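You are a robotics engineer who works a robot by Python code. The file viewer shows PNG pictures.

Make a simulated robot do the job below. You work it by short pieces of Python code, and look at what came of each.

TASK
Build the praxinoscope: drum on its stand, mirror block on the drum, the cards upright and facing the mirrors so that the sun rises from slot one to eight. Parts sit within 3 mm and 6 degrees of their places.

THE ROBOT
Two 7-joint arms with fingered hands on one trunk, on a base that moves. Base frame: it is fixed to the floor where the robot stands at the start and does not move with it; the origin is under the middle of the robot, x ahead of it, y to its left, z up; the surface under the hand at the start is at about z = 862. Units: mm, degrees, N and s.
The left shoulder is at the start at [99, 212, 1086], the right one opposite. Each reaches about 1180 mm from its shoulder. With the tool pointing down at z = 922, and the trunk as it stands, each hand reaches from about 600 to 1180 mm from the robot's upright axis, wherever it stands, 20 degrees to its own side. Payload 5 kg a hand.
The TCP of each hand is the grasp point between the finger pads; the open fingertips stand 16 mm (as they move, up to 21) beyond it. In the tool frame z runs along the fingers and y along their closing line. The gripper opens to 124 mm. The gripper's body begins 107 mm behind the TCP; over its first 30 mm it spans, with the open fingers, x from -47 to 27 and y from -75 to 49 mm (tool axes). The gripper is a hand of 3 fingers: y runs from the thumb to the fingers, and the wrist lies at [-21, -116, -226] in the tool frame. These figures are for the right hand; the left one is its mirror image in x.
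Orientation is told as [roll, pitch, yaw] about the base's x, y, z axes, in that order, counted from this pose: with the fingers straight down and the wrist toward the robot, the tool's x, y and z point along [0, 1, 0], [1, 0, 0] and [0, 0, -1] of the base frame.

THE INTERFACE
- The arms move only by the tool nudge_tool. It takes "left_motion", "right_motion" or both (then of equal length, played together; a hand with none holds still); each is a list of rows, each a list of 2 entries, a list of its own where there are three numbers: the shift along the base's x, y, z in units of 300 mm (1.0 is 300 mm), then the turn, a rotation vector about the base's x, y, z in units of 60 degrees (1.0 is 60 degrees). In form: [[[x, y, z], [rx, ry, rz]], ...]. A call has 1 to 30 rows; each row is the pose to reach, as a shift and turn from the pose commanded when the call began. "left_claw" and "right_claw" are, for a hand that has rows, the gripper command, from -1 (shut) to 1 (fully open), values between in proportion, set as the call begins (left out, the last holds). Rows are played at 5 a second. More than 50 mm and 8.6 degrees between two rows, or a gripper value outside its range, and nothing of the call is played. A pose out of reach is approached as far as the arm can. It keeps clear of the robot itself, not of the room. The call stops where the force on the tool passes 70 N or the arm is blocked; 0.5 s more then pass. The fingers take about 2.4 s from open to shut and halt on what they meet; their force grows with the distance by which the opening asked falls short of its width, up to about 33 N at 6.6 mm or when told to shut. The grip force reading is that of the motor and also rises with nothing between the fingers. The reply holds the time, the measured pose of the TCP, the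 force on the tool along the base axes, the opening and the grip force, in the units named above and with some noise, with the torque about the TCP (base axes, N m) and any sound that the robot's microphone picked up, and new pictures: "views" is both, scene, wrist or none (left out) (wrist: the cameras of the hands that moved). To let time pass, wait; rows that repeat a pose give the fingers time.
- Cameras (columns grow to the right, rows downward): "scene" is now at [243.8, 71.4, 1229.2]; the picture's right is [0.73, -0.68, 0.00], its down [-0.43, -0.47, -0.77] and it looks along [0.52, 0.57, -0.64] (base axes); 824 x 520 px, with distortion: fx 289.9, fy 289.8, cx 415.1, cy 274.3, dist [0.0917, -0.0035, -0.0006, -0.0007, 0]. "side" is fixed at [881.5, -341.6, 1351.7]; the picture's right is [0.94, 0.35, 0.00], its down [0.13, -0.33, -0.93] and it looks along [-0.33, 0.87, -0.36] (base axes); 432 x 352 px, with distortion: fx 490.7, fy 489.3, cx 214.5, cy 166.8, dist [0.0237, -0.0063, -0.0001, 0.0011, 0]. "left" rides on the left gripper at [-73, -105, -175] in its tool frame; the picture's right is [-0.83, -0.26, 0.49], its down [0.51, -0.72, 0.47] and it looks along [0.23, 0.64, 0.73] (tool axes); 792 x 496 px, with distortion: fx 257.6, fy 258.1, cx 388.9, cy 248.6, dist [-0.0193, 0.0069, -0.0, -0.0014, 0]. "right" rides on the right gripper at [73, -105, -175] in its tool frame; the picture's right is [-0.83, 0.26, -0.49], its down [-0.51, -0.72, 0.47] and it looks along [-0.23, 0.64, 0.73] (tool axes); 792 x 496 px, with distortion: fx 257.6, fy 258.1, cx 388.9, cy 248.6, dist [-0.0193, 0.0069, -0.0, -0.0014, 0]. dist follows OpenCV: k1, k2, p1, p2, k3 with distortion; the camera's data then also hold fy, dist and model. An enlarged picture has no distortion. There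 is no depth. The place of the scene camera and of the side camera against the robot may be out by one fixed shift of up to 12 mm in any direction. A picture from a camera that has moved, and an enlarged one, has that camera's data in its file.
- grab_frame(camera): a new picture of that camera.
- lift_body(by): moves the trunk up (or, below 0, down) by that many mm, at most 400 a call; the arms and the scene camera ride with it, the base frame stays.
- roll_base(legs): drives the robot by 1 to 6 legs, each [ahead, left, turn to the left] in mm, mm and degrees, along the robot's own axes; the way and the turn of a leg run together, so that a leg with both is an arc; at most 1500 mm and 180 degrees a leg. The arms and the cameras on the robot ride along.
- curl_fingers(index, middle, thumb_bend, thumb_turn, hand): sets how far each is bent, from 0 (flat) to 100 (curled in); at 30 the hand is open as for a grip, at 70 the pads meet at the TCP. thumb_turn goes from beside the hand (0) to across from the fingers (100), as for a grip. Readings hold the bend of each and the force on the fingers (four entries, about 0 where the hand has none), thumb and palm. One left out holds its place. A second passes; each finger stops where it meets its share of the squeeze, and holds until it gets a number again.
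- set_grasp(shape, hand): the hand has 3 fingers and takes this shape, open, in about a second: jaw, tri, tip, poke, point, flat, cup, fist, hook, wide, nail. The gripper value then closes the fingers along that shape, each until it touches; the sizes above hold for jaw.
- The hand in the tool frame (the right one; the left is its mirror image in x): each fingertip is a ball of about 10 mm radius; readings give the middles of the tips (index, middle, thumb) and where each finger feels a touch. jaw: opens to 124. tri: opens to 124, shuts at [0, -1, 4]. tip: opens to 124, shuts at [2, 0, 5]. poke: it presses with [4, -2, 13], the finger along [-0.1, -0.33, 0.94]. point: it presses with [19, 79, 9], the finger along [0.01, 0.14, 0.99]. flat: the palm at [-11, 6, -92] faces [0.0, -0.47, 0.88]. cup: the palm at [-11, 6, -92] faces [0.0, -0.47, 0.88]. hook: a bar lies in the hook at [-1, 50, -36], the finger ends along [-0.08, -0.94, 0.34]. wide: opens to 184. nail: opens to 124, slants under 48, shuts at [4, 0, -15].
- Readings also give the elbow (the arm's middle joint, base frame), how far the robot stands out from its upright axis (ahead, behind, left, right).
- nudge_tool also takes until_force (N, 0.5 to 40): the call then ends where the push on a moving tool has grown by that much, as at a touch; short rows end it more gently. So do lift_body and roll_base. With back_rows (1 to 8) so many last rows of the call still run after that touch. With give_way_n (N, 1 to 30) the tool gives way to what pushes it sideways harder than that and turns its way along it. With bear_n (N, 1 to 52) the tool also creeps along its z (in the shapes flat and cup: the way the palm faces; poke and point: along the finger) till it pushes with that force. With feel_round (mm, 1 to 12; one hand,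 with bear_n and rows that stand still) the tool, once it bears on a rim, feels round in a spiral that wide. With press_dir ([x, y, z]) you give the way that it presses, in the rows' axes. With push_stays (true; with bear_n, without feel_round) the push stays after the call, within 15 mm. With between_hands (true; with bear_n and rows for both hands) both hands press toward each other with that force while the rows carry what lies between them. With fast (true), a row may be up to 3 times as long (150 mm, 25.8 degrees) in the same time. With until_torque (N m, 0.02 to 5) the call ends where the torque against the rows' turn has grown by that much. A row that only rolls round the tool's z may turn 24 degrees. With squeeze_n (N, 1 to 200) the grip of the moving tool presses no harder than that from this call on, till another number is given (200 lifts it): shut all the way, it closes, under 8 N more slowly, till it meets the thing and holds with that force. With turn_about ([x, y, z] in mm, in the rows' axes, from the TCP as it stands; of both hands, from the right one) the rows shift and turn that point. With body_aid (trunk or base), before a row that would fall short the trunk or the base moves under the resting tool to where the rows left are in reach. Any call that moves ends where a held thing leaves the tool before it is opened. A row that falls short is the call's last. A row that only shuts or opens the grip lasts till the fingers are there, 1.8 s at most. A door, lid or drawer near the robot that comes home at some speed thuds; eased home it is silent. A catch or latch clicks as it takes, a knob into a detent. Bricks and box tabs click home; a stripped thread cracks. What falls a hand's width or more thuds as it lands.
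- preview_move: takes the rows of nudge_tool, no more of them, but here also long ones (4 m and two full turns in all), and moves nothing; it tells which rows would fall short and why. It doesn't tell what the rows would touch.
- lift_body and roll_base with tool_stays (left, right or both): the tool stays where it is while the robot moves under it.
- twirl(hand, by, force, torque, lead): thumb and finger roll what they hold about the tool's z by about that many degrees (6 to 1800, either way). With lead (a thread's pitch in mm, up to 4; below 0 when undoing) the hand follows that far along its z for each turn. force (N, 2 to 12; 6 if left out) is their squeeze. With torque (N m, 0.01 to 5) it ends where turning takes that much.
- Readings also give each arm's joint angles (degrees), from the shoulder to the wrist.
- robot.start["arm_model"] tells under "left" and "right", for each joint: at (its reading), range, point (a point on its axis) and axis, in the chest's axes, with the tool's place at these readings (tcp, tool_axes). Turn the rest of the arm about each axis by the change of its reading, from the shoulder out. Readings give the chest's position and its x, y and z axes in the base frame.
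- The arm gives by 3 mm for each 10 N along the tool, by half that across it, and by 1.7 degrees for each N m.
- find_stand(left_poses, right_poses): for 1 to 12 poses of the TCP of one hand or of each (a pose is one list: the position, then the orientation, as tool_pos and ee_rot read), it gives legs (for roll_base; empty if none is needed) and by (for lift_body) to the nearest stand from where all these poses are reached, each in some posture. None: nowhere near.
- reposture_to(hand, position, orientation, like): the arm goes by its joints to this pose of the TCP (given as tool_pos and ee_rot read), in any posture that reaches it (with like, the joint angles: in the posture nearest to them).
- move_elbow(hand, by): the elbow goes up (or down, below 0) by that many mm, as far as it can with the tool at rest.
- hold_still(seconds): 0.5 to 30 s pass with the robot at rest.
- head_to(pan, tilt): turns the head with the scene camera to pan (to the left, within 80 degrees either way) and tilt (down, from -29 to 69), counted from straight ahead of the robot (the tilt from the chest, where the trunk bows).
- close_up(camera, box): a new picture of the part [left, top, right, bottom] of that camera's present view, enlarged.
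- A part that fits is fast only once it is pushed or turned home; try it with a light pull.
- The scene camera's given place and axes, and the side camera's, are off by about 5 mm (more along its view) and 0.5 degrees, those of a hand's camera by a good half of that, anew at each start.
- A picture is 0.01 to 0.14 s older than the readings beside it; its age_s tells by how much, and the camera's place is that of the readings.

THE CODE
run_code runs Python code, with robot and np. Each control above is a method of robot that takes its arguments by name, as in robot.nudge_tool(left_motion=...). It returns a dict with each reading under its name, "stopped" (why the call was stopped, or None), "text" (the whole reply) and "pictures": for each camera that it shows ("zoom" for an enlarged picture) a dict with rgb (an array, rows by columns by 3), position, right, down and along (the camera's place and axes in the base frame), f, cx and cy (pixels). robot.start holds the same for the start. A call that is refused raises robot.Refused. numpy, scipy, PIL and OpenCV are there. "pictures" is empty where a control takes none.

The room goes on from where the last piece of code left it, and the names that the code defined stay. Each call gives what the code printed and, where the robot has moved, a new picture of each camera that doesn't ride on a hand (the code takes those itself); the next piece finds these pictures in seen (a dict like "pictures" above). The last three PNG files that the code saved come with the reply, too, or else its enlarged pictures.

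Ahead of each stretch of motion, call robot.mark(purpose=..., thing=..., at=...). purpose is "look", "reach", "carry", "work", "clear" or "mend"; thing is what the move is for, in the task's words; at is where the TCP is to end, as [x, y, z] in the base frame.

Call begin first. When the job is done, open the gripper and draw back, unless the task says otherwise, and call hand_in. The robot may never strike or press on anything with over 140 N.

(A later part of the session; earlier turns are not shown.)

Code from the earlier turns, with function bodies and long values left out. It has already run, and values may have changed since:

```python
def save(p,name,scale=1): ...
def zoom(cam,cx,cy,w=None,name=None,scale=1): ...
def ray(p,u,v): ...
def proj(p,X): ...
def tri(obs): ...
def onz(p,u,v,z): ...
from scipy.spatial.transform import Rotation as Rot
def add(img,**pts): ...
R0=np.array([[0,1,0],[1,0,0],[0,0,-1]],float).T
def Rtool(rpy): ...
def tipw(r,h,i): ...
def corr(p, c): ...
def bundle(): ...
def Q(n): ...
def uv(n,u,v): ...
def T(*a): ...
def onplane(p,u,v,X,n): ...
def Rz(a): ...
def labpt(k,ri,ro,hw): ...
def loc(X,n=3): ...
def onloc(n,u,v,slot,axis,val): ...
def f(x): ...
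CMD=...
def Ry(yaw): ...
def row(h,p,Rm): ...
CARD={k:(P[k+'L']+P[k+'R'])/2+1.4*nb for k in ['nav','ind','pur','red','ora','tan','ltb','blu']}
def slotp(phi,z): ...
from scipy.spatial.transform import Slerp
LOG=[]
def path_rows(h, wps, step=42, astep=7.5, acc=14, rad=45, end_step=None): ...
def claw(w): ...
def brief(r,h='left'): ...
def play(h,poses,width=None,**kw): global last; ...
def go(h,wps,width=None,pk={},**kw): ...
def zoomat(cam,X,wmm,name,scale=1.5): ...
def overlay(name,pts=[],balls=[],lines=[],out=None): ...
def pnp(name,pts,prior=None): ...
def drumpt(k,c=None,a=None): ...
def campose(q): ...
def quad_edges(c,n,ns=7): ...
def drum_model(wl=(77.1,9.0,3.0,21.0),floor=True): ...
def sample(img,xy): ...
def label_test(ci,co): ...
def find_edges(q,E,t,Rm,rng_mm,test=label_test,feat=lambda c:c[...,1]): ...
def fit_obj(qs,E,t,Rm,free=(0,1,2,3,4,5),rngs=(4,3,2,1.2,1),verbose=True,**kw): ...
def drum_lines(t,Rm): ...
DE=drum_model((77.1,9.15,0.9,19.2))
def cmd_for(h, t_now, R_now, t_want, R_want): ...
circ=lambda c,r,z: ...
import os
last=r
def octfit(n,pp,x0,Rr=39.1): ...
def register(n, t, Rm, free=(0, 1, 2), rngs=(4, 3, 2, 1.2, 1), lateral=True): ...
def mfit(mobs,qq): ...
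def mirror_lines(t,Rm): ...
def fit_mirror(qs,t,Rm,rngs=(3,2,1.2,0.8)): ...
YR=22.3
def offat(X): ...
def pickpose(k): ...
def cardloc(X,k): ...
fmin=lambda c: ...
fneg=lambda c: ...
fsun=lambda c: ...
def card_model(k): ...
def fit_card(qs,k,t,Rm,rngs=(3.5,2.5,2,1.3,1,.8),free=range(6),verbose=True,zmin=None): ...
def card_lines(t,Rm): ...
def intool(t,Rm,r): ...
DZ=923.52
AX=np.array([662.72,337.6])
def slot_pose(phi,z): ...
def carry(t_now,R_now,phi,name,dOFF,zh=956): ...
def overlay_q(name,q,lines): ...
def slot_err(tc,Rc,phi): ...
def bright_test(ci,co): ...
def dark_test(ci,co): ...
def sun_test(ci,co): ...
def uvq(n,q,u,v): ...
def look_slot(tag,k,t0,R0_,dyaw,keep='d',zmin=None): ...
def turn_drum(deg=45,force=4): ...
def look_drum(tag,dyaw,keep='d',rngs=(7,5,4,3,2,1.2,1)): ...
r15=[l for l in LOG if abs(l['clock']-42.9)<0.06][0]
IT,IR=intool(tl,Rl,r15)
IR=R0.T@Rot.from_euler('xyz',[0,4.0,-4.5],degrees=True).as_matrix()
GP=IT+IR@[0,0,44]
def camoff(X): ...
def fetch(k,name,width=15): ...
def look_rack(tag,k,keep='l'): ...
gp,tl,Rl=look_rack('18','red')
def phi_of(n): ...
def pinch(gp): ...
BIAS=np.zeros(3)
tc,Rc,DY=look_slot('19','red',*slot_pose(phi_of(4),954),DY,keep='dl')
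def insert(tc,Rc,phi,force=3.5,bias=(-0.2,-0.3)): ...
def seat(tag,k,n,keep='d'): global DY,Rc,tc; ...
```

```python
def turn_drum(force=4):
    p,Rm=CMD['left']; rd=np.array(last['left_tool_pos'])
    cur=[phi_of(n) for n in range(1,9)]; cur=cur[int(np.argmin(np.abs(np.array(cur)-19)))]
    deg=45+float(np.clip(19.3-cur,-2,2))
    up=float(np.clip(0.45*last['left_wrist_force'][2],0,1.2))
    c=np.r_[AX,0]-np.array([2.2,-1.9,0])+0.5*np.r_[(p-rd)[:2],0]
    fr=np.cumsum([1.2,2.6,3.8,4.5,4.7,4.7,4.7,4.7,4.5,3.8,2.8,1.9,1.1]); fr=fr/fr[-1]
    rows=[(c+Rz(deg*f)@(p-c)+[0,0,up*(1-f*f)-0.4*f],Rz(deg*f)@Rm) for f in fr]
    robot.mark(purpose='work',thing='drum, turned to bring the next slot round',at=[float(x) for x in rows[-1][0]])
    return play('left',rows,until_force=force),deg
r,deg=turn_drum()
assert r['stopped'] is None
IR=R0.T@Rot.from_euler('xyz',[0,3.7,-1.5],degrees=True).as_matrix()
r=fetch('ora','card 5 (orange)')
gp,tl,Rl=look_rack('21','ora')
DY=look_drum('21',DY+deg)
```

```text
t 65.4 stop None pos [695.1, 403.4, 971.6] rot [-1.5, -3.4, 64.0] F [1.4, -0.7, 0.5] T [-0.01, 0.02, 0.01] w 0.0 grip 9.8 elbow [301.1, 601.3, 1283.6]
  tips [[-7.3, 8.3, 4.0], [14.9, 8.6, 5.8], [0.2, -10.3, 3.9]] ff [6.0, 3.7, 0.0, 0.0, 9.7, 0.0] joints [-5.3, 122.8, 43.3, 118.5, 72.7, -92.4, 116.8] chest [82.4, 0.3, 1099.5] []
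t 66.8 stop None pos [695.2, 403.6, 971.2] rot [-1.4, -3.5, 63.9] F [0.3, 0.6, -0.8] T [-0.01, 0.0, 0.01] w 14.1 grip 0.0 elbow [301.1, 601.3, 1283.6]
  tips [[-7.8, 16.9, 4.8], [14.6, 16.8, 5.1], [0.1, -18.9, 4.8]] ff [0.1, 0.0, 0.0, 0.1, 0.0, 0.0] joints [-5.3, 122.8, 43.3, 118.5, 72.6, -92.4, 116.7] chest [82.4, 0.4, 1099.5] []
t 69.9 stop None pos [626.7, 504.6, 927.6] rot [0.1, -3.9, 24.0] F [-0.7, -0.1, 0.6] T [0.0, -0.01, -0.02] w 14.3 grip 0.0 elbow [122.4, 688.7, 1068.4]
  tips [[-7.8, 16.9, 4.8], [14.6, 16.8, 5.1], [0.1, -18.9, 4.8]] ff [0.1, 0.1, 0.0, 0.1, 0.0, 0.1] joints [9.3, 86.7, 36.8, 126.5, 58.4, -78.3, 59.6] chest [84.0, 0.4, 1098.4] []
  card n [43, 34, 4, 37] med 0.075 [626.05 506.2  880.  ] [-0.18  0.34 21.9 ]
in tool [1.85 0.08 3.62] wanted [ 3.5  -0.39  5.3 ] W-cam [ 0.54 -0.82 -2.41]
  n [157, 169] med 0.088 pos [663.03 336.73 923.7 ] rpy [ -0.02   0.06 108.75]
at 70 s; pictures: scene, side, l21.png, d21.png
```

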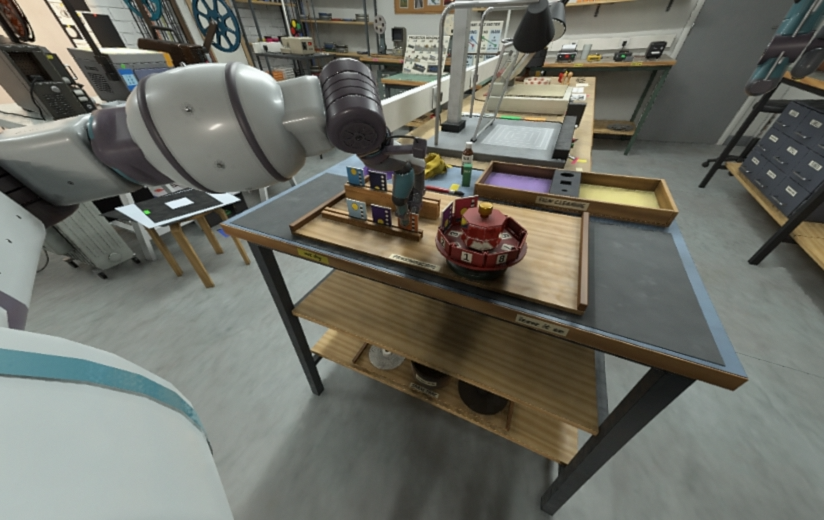

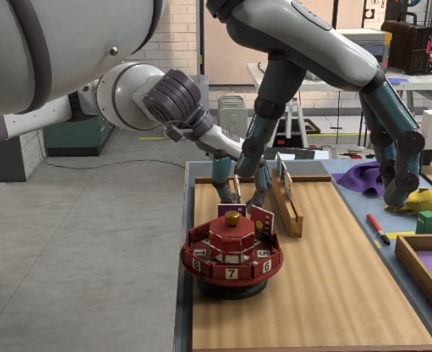

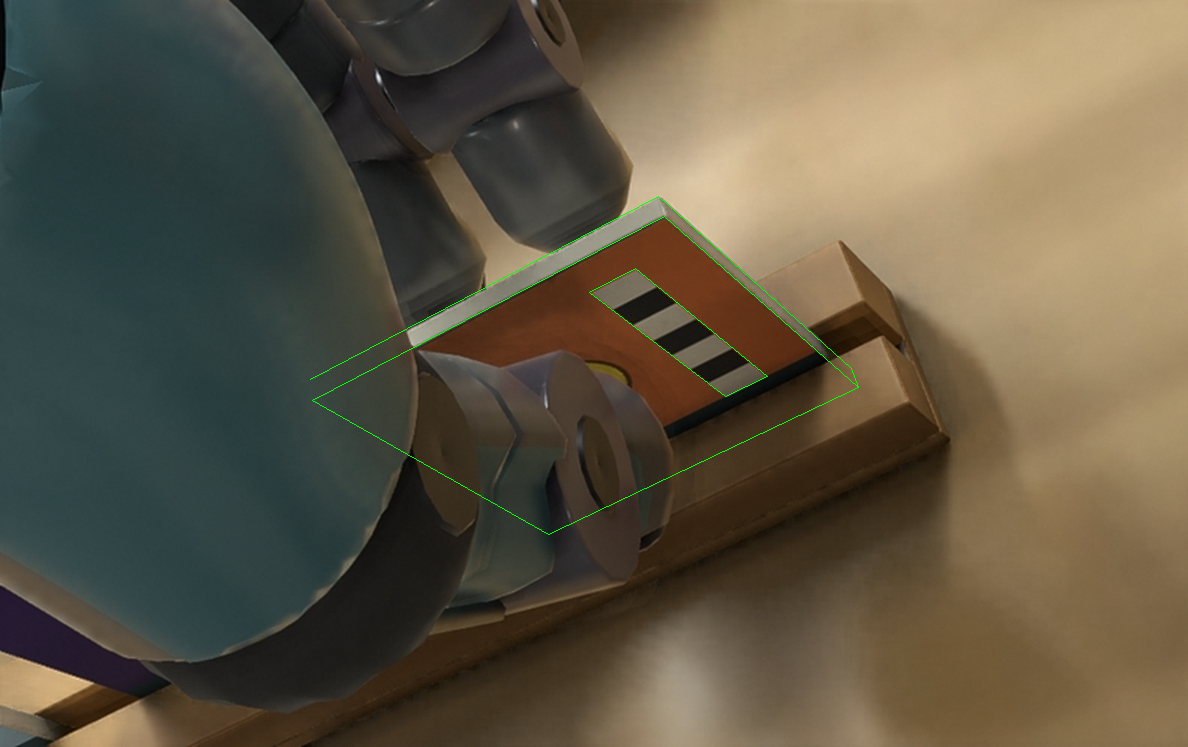

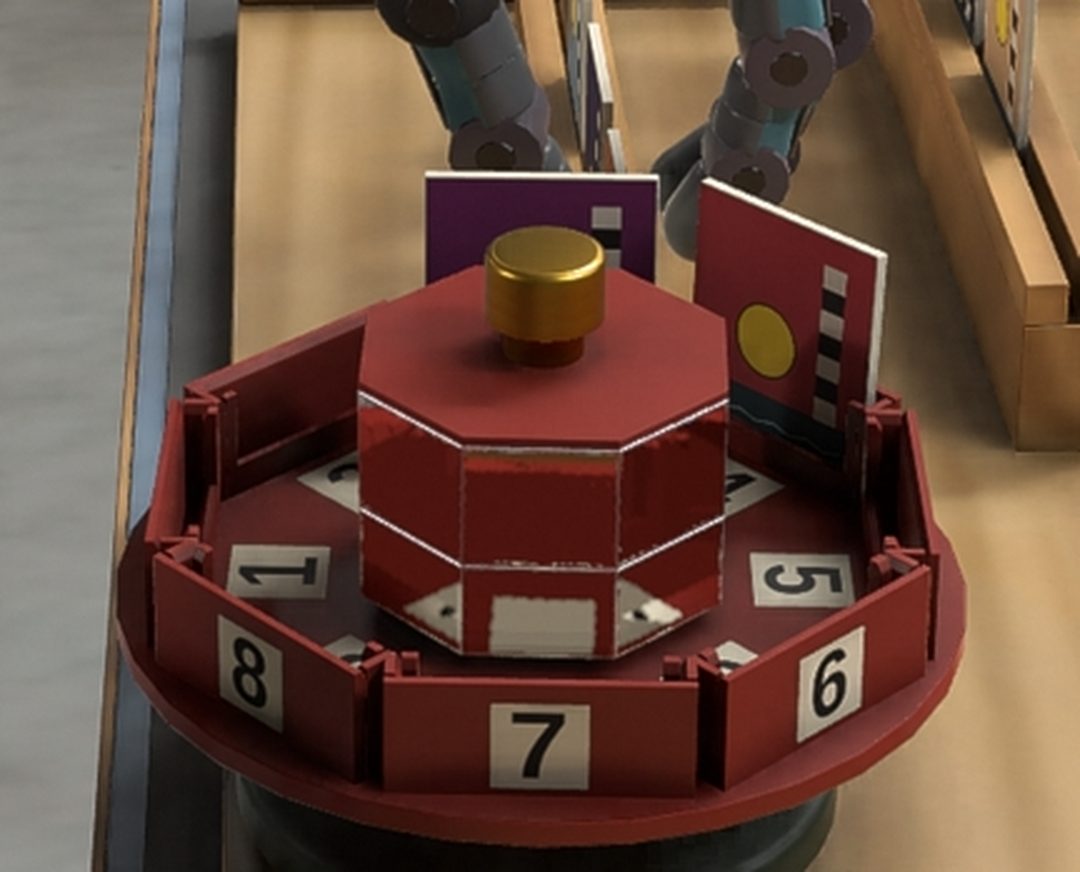

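```python
r=pinch(gp)
BIAS=-(Rz(19)@[0.5,0.8,0])
r=carry(CARD['ora']-[0,0,55],Rz(YR),phi_of(5),'card 5 (orange) into slot 5',BIAS,zh=953.5)
tc,Rc,DY=look_slot('22','ora',*slot_pose(phi_of(5),955),DY,keep='d'); e,a=slot_err(tc,Rc,phi_of(5))
```

```text
t 71.0 stop None pos [626.6, 504.6, 928.1] rot [0.1, -4.0, 24.0] F [0.6, -0.2, -0.2] T [0.03, -0.04, -0.02] w 0.3 grip 9.8 elbow [122.4, 688.7, 1068.4]
  tips [[-7.8, 9.6, 4.6], [15.4, 9.1, 5.2], [-0.3, -11.7, 4.9]] ff [1.2, 2.3, 0.0, 0.1, 3.1, 0.0] joints [9.3, 86.7, 36.9, 126.5, 58.5, -78.3, 59.6] chest [83.9, 0.4, 1098.4] []
t 74.4 stop None pos [729.3, 358.7, 1003.1] rot [-0.2, -3.9, 20.2] F [-0.3, -0.5, -0.6] T [-0.03, -0.02, 0.0] w 0.2 grip 10.2 elbow [266.2, 625.1, 1265.1]
  tips [[-8.6, 8.0, 4.3], [15.0, 8.1, 4.9], [0.4, -11.0, 2.7]] ff [5.3, 3.8, 0.0, 0.0, 9.0, 0.0] joints [-1.0, 117.6, 43.7, 118.7, 70.7, -68.3, 76.1] chest [82.4, -0.7, 1098.8] []
  n [154, 94] med 0.115 pos [662.98 337.15 923.47] rpy [ -0.06   0.07 108.71]
  n [155] med 0.118 pos [663.27 336.18 924.13] rpy [  0.     0.   108.71]
  n [92] med 0.08 pos [661.07 336.05 924.99] rpy [  0.     0.   108.71]
  n [68] med 0.061 pos [661.47 339.42 923.84] rpy [  0.     0.   108.86]
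  card n [39, 27, 0, 19] med 0.05 [729.2  360.05 954.03] [-0.77  1.73 21.31]
  card n [0, 0, 0, 79, 43, 36, 12, 13] med 0.079 [728.79 359.59 955.63] [-0.33  1.2  22.06]
  card n [0, 0, 0, 78, 43, 36, 12, 13, 40, 28, 0, 17] med 0.104 [728.64 359.61 955.61] [-0.29  1.29 22.04]
bottom edge: radial, along, height [-2.51 -0.1  32.09]  roll, lean, yaw [-0.29  1.29  3.33]
at 74 s; pictures: scene, side, d22.png
```

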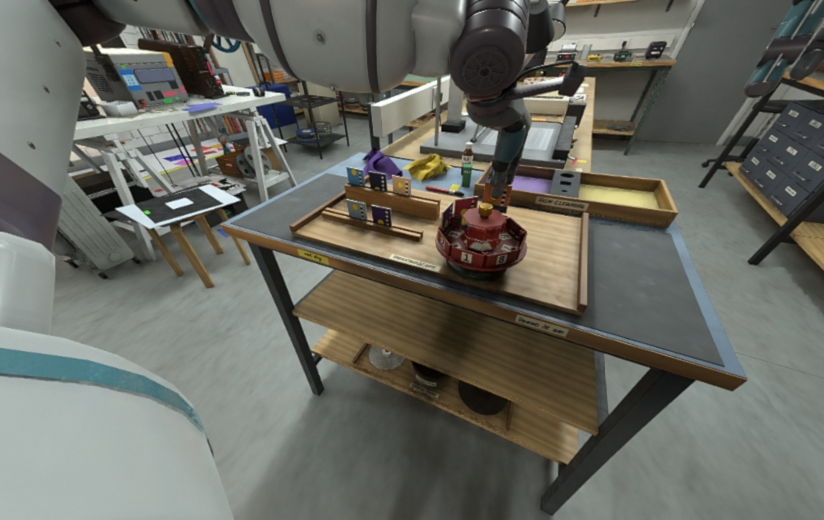

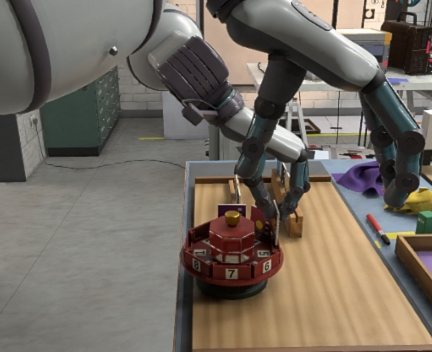

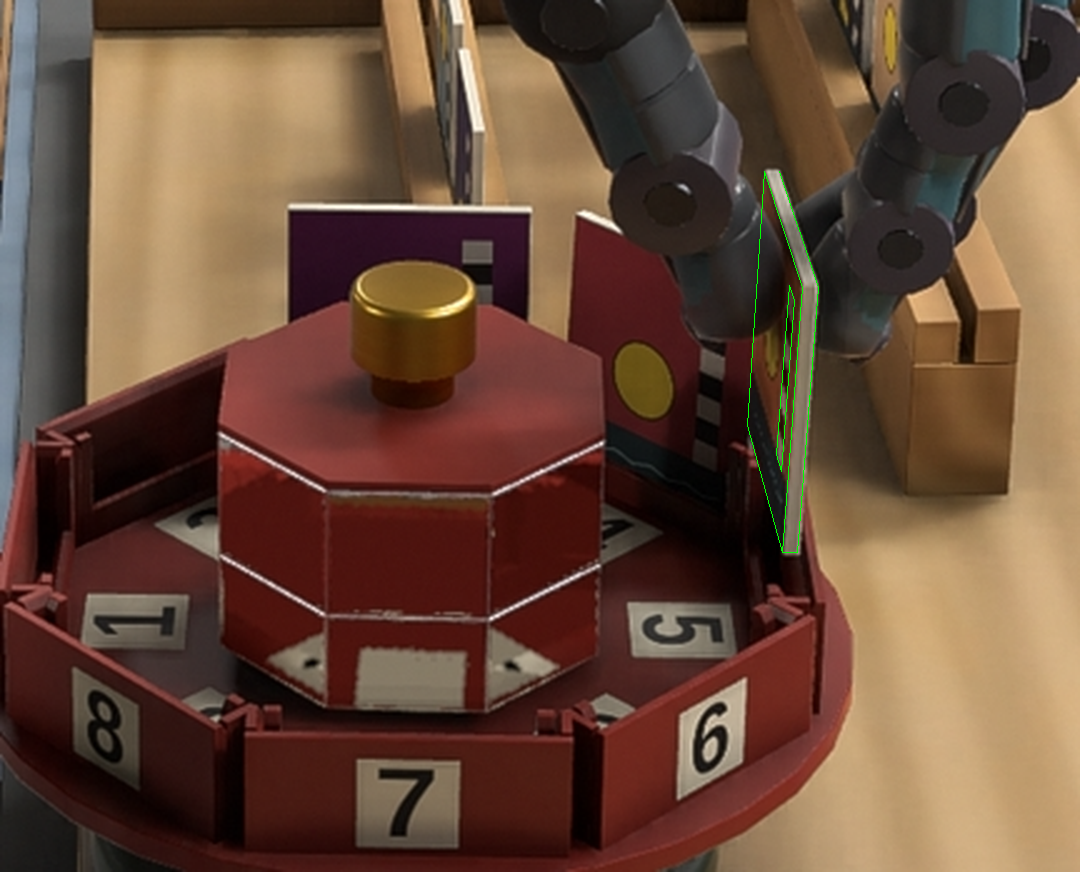

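```python
e,a=seat('23','ora',5)
```

```text
t 77.5 stop None pos [732.1, 359.3, 973.0] rot [0.3, -4.9, 16.9] F [0.1, 0.3, 1.2] T [0.02, 0.01, -0.03] w 0.2 grip 9.8 elbow [268.2, 633.1, 1250.7]
  tips [[-8.9, 9.0, 5.3], [15.6, 8.6, 5.2], [-0.7, -10.3, 4.1]] ff [5.1, 4.3, 0.0, 0.0, 9.1, 0.0] joints [-3.3, 116.3, 42.8, 119.9, 66.6, -65.0, 75.5] chest [82.7, 0.2, 1097.4] []
  n [137, 90] med 0.128 pos [662.92 337.04 923.64] rpy [  0.58   0.01 108.36]
  n [136] med 0.193 pos [664.94 331.75 927.43] rpy [  0.     0.   108.36]
  n [86] med 0.136 pos [663.05 336.91 923.7 ] rpy [  0.     0.   108.36]
  n [67] med 0.078 pos [662.06 339.44 923.97] rpy [  0.     0.   108.45]
  card n [0, 0, 0, 58, 11, 18, 0, 13, 14, 24, 0, 16] med 0.069 [731.74 360.01 923.54] [ 0.02  0.05 19.74]
bottom edge: radial, along, height [ 0.57 -0.47  0.02]  roll, lean, yaw [0.02 0.05 1.38]
at 78 s; pictures: scene, side, d23.png
```

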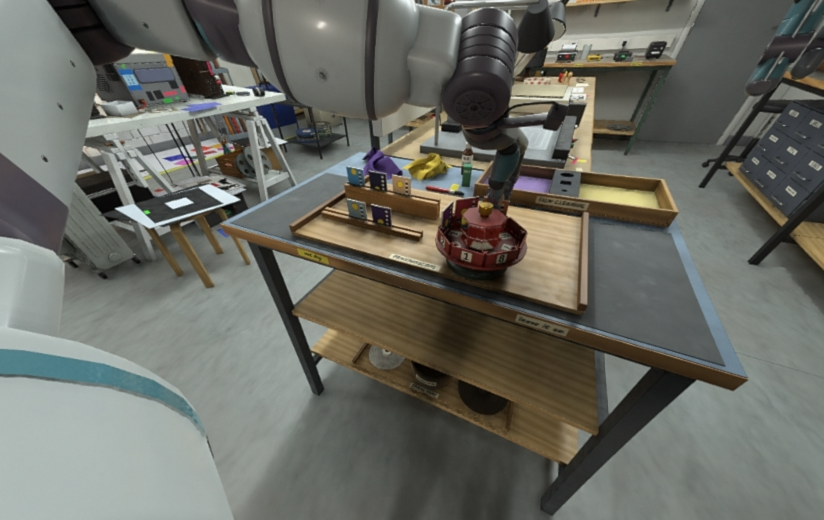

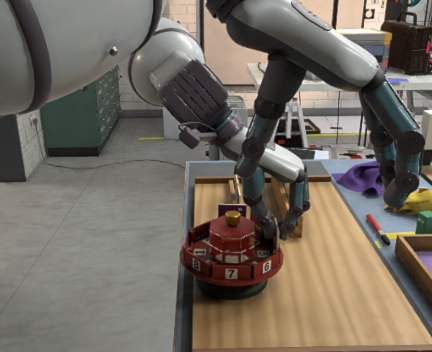

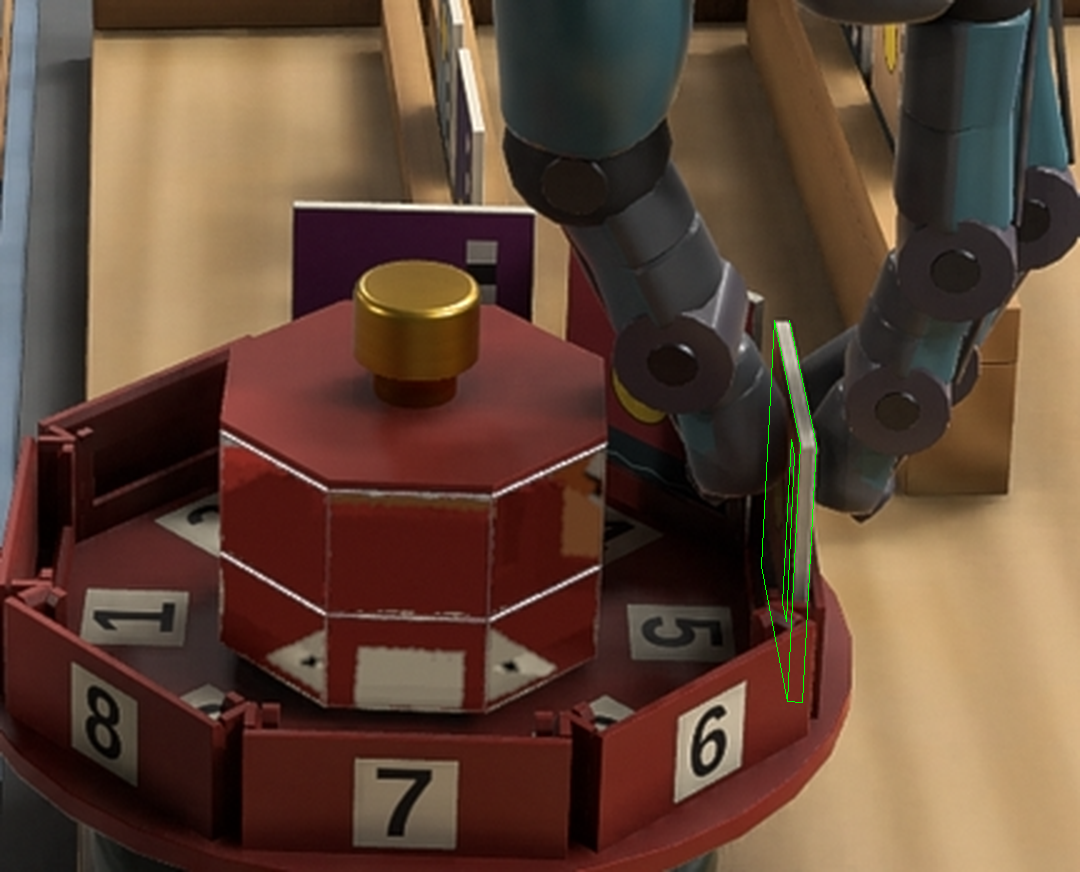

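```python
r,deg=turn_drum()
assert r['stopped'] is None
IR=R0.T@Rot.from_euler('xyz',[0,4.0,0.3],degrees=True).as_matrix()
r=fetch('tan','card 6 (tan)')
gp,tl,Rl=look_rack('24','tan')
DY=look_drum('24',DY+deg)
```

```text
t 81.0 stop None pos [695.3, 405.7, 970.6] rot [0.2, -4.9, 62.9] F [0.4, -1.1, 0.8] T [-0.01, 0.03, 0.01] w 0.2 grip 10.7 elbow [308.4, 594.4, 1287.8]
  tips [[-8.9, 9.0, 5.3], [15.6, 8.6, 5.2], [-0.2, -9.8, 3.4]] ff [5.0, 3.9, 0.0, 0.0, 9.7, 0.0] joints [-4.6, 124.1, 42.0, 118.6, 72.3, -92.6, 115.8] chest [82.9, 0.1, 1099.2] []
t 82.3 stop None pos [695.5, 405.6, 970.7] rot [0.3, -4.9, 62.8] F [0.1, -0.1, -0.5] T [-0.03, -0.02, -0.02] w 14.7 grip 0.0 elbow [304.8, 593.5, 1287.9]
  tips [[-9.7, 16.9, 4.1], [15.8, 17.0, 4.8], [-0.1, -17.9, 4.1]] ff [0.1, 0.0, 0.0, 0.0, 0.0, 0.0] joints [-4.6, 124.1, 42.0, 118.6, 72.3, -92.7, 115.7] chest [83.1, 0.1, 1099.2] []
t 85.5 stop None pos [698.0, 604.9, 957.6] rot [0.0, -4.4, 22.0] F [0.1, 0.4, -0.5] T [0.03, 0.01, -0.01] w 14.9 grip 0.1 elbow [143.8, 690.4, 1109.2]
  tips [[-9.7, 16.9, 4.1], [15.8, 17.0, 4.8], [-0.1, -17.9, 4.1]] ff [0.0, 0.0, 0.1, 0.1, 0.1, 0.0] joints [9.6, 92.5, 35.8, 108.0, 66.8, -67.4, 45.5] chest [83.2, 0.5, 1096.4] []
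  card n [44, 33, 4, 27] med 0.046 [697.35 608.85 905.03] [-0.55  1.07 21.63]
in tool [4.32 1.04 8.68] wanted [ 3.5  -0.39  5.3 ] W-cam [ 1.58 -1.59  2.49]
  n [153, 151] med 0.086 pos [662.98 336.97 923.57] rpy [  0.02   0.06 154.35]
at 86 s; pictures: scene, side, l24.png, d24.png
```

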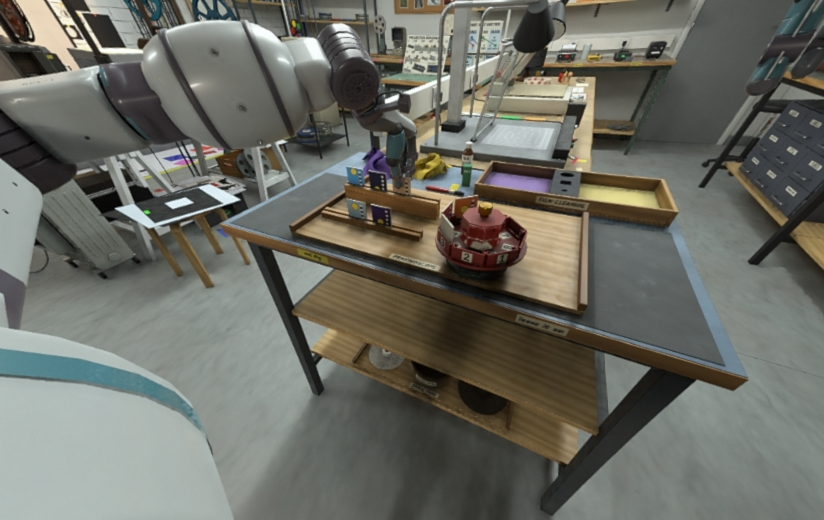

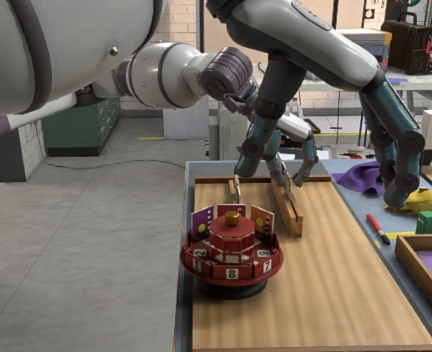

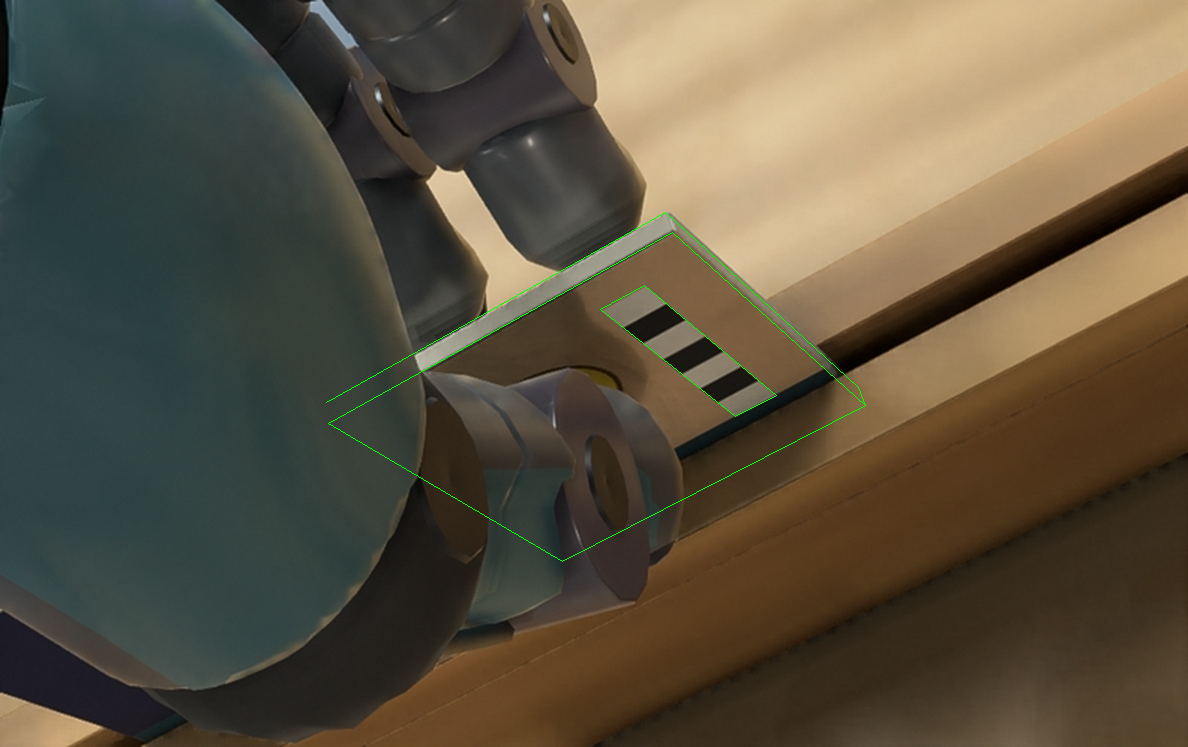

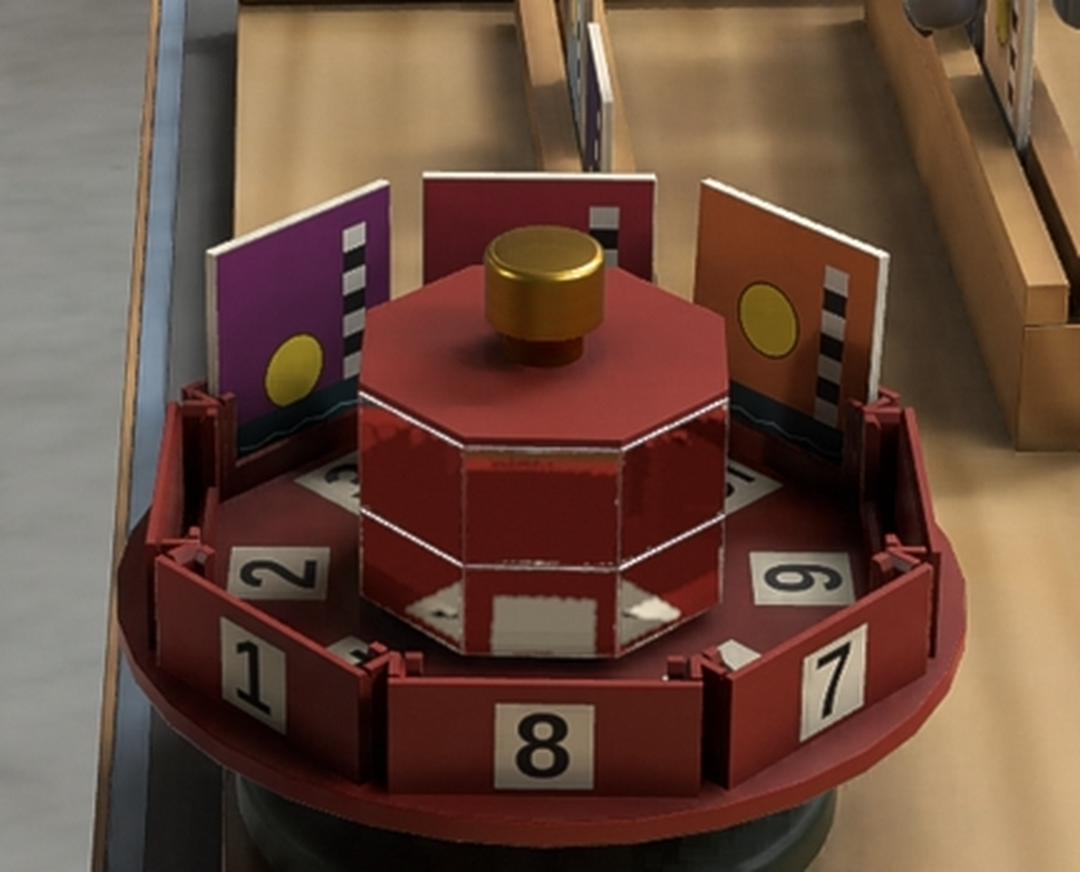

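```python
def along_ray(gp,k):
    # one camera is weak in depth: slide the estimate along its ray to the height known from the readings
    c=np.array([-73,-105,-175.]); zk=last['left_tool_pos'][2]-(CARD[k][2]-11)-1.0
    return c+(gp-c)*(zk-c[2])/(gp[2]-c[2])
gp=along_ray(gp,'tan'); print(gp)
r=pinch(gp)
BIAS=-(Rz(19)@[-0.3,0.7,0])
r=carry(CARD['tan']-[0,0,55],Rz(YR),phi_of(6),'card 6 (tan) into slot 6',BIAS,zh=953.5)
tc,Rc,DY=look_slot('25','tan',*slot_pose(phi_of(6),955),DY,keep='d'); e,a=slot_err(tc,Rc,phi_of(6))
```

```text
[ 2.8  -1.04  5.08]
t 87.0 stop None pos [698.2, 604.8, 957.5] rot [0.0, -4.3, 22.0] F [0.3, -0.2, 0.7] T [0.03, 0.02, 0.02] w 0.0 grip 9.9 elbow [143.8, 690.4, 1109.2]
  tips [[-8.0, 7.6, 4.3], [16.0, 8.6, 5.0], [0.1, -10.8, 4.9]] ff [5.1, 3.8, 0.0, 0.0, 8.6, 0.0] joints [9.6, 92.5, 35.8, 108.0, 66.8, -67.4, 45.4] chest [83.3, 0.4, 1096.4] []
t 90.6 stop None pos [730.3, 359.9, 1004.7] rot [-0.3, -3.8, 19.2] F [0.6, 0.3, 0.1] T [0.02, 0.03, 0.05] w 0.0 grip 9.7 elbow [262.6, 623.9, 1265.5]
  tips [[-8.0, 7.6, 4.3], [14.3, 7.4, 5.1], [-0.2, -12.5, 3.0]] ff [5.4, 3.4, 0.0, 0.0, 8.8, 0.0] joints [-0.2, 117.6, 42.8, 118.6, 71.1, -67.3, 75.1] chest [83.1, 0.1, 1098.7] []
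  n [151, 87] med 0.113 pos [662.94 337.34 923.36] rpy [  0.01   0.09 154.31]
  n [151] med 0.107 pos [663.35 336.05 924.24] rpy [  0.     0.   154.31]
  n [86] med 0.069 pos [661.05 336.14 924.87] rpy [  0.     0.   154.31]
  n [71] med 0.058 pos [662.24 339.56 925.23] rpy [  0.     0.   154.55]
  card n [39, 33, 0, 16] med 0.056 [729.42 362.15 950.12] [-0.13  1.61 20.06]
  card n [0, 0, 0, 79, 42, 36, 4, 15] med 0.085 [728.34 361.04 953.47] [ 0.66  0.62 20.92]
  card n [0, 0, 0, 79, 43, 36, 4, 14, 40, 33, 0, 15] med 0.104 [728.15 361.   953.44] [ 0.62  0.79 20.95]
bottom edge: radial, along, height [-2.52  0.65 29.92]  roll, lean, yaw [0.62 0.79 1.64]
at 91 s; pictures: scene, side, d25.png
```

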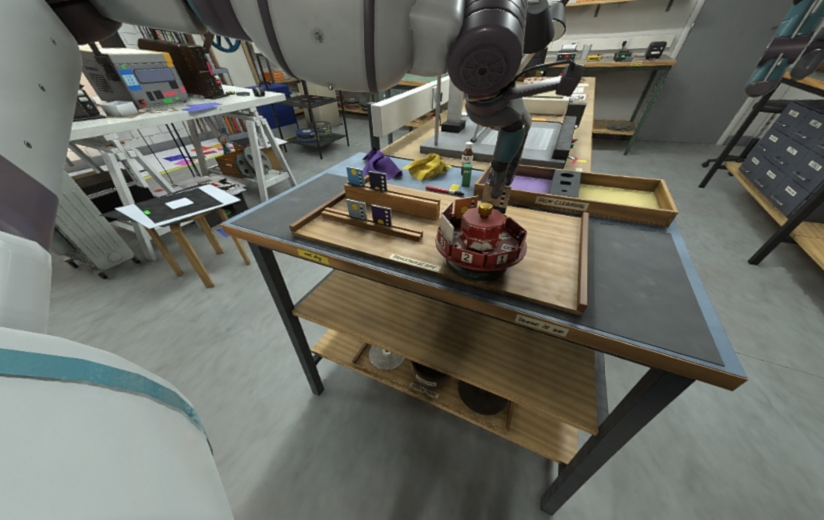

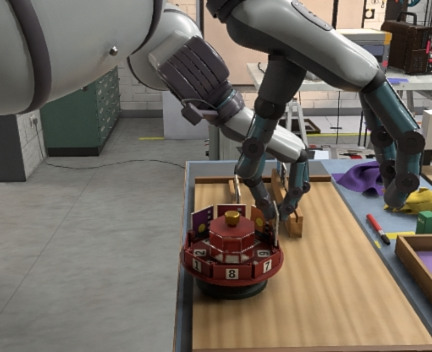

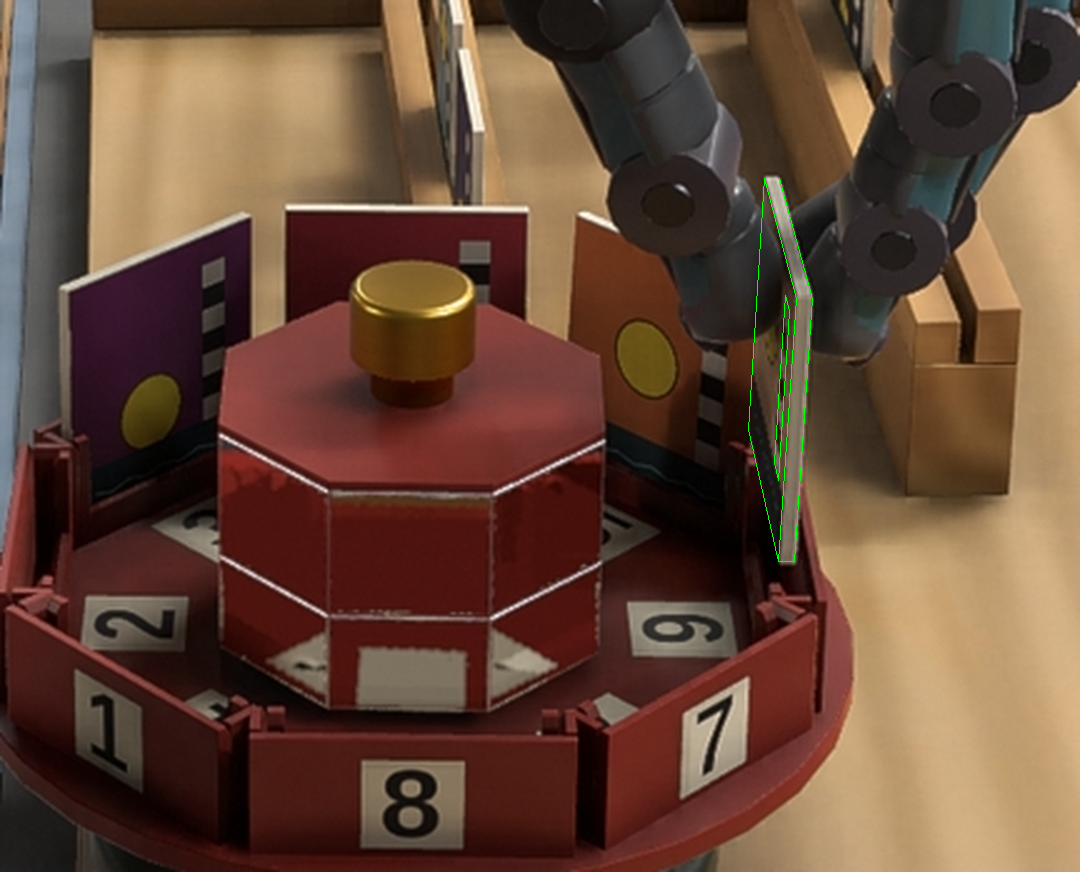

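```python
e,a=seat('26','tan',6)
```

```text
t 93.4 stop None pos [734.1, 360.2, 974.4] rot [-0.8, -4.7, 17.6] F [-0.8, -0.3, 0.3] T [-0.03, 0.08, 0.02] w 0.0 grip 10.3 elbow [265.6, 631.4, 1252.5]
  tips [[-8.0, 7.6, 4.3], [14.3, 7.4, 5.1], [-0.2, -12.5, 3.0]] ff [5.2, 3.6, 0.0, 0.1, 9.2, 0.0] joints [-2.2, 116.5, 41.5, 119.6, 67.1, -63.9, 76.2] chest [82.9, 0.0, 1098.7] []
  n [133, 87] med 0.125 pos [662.97 337.17 923.42] rpy [  0.07   0.07 153.9 ]
  n [131] med 0.156 pos [663.57 335.41 924.68] rpy [  0.    0.  153.9]
  n [87] med 0.078 pos [661.19 335.98 924.86] rpy [  0.    0.  153.9]
  n [60] med 0.062 pos [662.1  340.29 925.02] rpy [  0.     0.   154.12]
  card n [0, 0, 0, 56, 12, 18, 1, 14, 16, 27, 0, 16] med 0.072 [731.38 360.73 924.4 ] [-0.25  1.41 19.1 ]
bottom edge: radial, along, height [ 0.45 -0.36  0.88]  roll, lean, yaw [-0.25  1.41  0.2 ]
at 93 s; pictures: scene, side, d26.png
```

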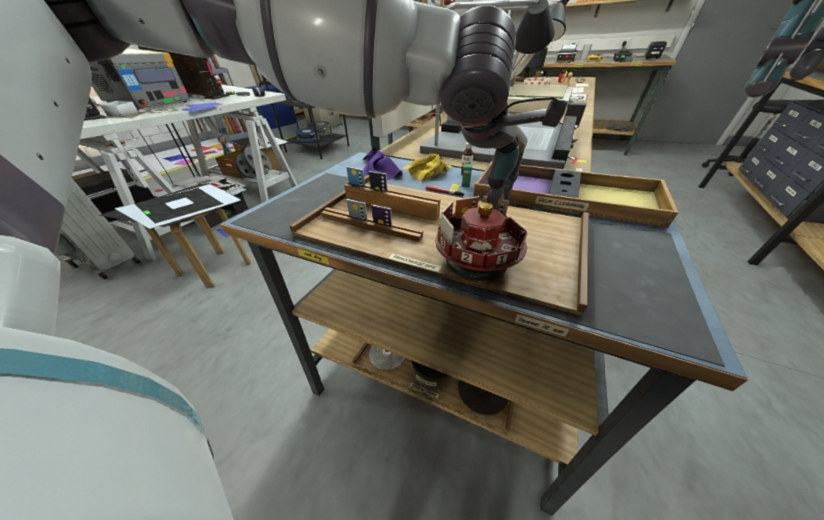

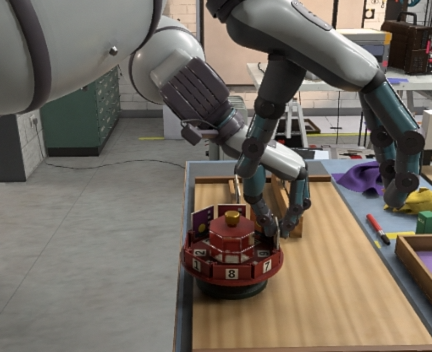

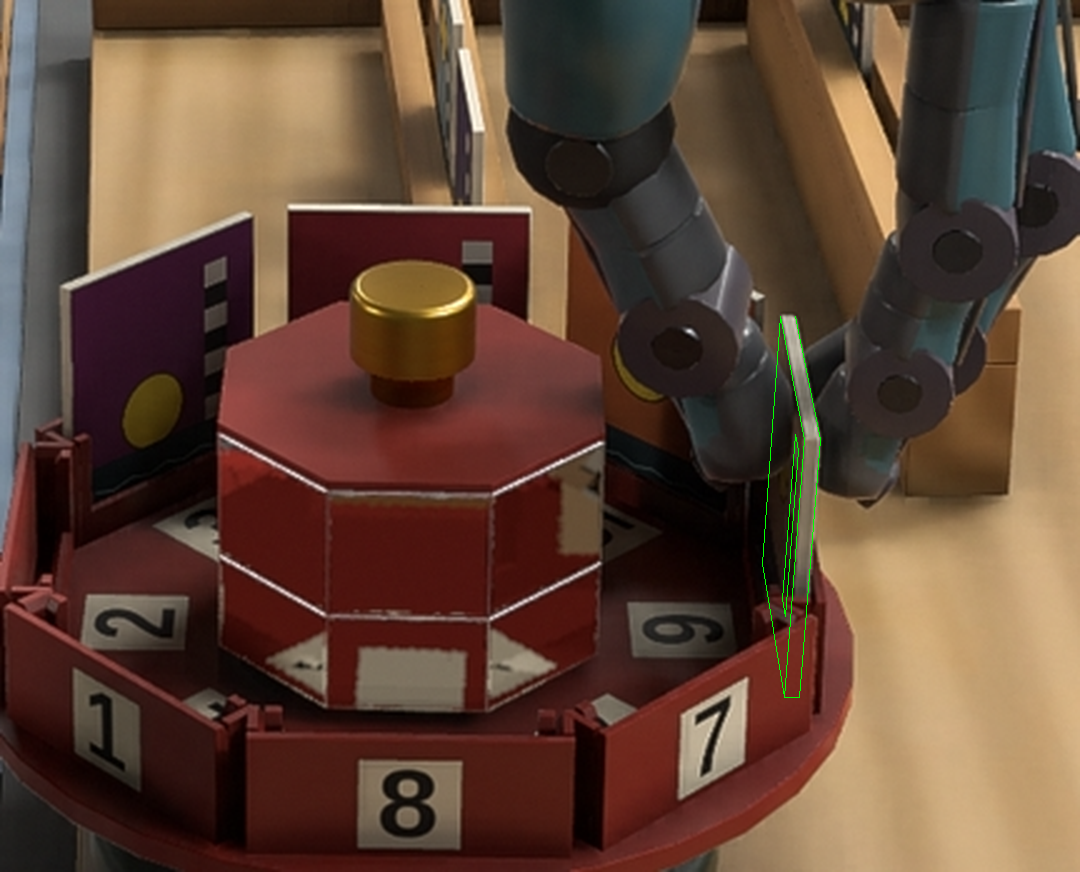

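```python
r,deg=turn_drum()
assert r['stopped'] is None
IR=R0.T@Rot.from_euler('xyz',[0,4.2,1.0],degrees=True).as_matrix()
r=fetch('ltb','card 7 (light blue)')
gp,tl,Rl=look_rack('27','ltb'); gp=along_ray(gp,'ltb'); print(gp)
DY=look_drum('27',DY+deg)
```

```text
t 96.8 stop None pos [695.8, 406.1, 973.3] rot [-0.7, -4.8, 62.7] F [0.1, 1.0, 0.5] T [0.02, 0.0, -0.01] w 0.0 grip 10.0 elbow [302.3, 594.9, 1293.0]
  tips [[-8.0, 7.6, 4.3], [14.3, 7.4, 5.1], [-0.2, -12.5, 3.0]] ff [5.7, 3.5, 0.1, 0.1, 9.2, 0.1] joints [-2.8, 124.2, 40.3, 118.8, 72.7, -91.2, 115.9] chest [83.0, 0.0, 1098.5] []
t 98.1 stop None pos [695.9, 406.1, 973.0] rot [-0.6, -4.8, 62.7] F [0.2, 0.0, 0.2] T [0.01, 0.0, 0.0] w 14.7 grip 0.1 elbow [304.4, 593.3, 1291.0]
  tips [[-8.1, 16.9, 5.2], [16.0, 16.4, 5.1], [0.0, -19.8, 3.4]] ff [0.0, 0.0, 0.0, 0.0, 0.0, 0.0] joints [-2.9, 124.2, 40.3, 118.8, 72.6, -91.2, 115.9] chest [83.1, 0.0, 1098.5] []
t 101.4 stop None pos [576.2, 626.7, 928.3] rot [0.2, -4.2, 21.1] F [-0.1, -0.4, 0.6] T [-0.04, -0.01, -0.01] w 14.7 grip 0.1 elbow [66.8, 661.6, 924.3]
  tips [[-8.1, 16.9, 5.2], [16.0, 16.4, 5.1], [0.0, -19.8, 3.4]] ff [0.0, 0.1, 0.1, 0.0, 0.0, 0.0] joints [16.2, 67.0, 45.3, 120.1, 58.4, -85.8, 30.4] chest [82.9, 0.0, 1099.2] []
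  card n [42, 33, 11, 25] med 0.061 [576.37 629.36 875.95] [-0.63  1.2  21.89]
in tool [2.88 1.42 8.5 ] wanted [ 3.5  -0.39  5.3 ] W-cam [-0.33 -1.42  1.58]
[ 1.75 -0.17  5.77]
  n [152, 133] med 0.102 pos [662.99 336.99 923.58] rpy [   0.05    0.03 -160.58]
at 101 s; pictures: scene, side, l27.png, d27.png
```

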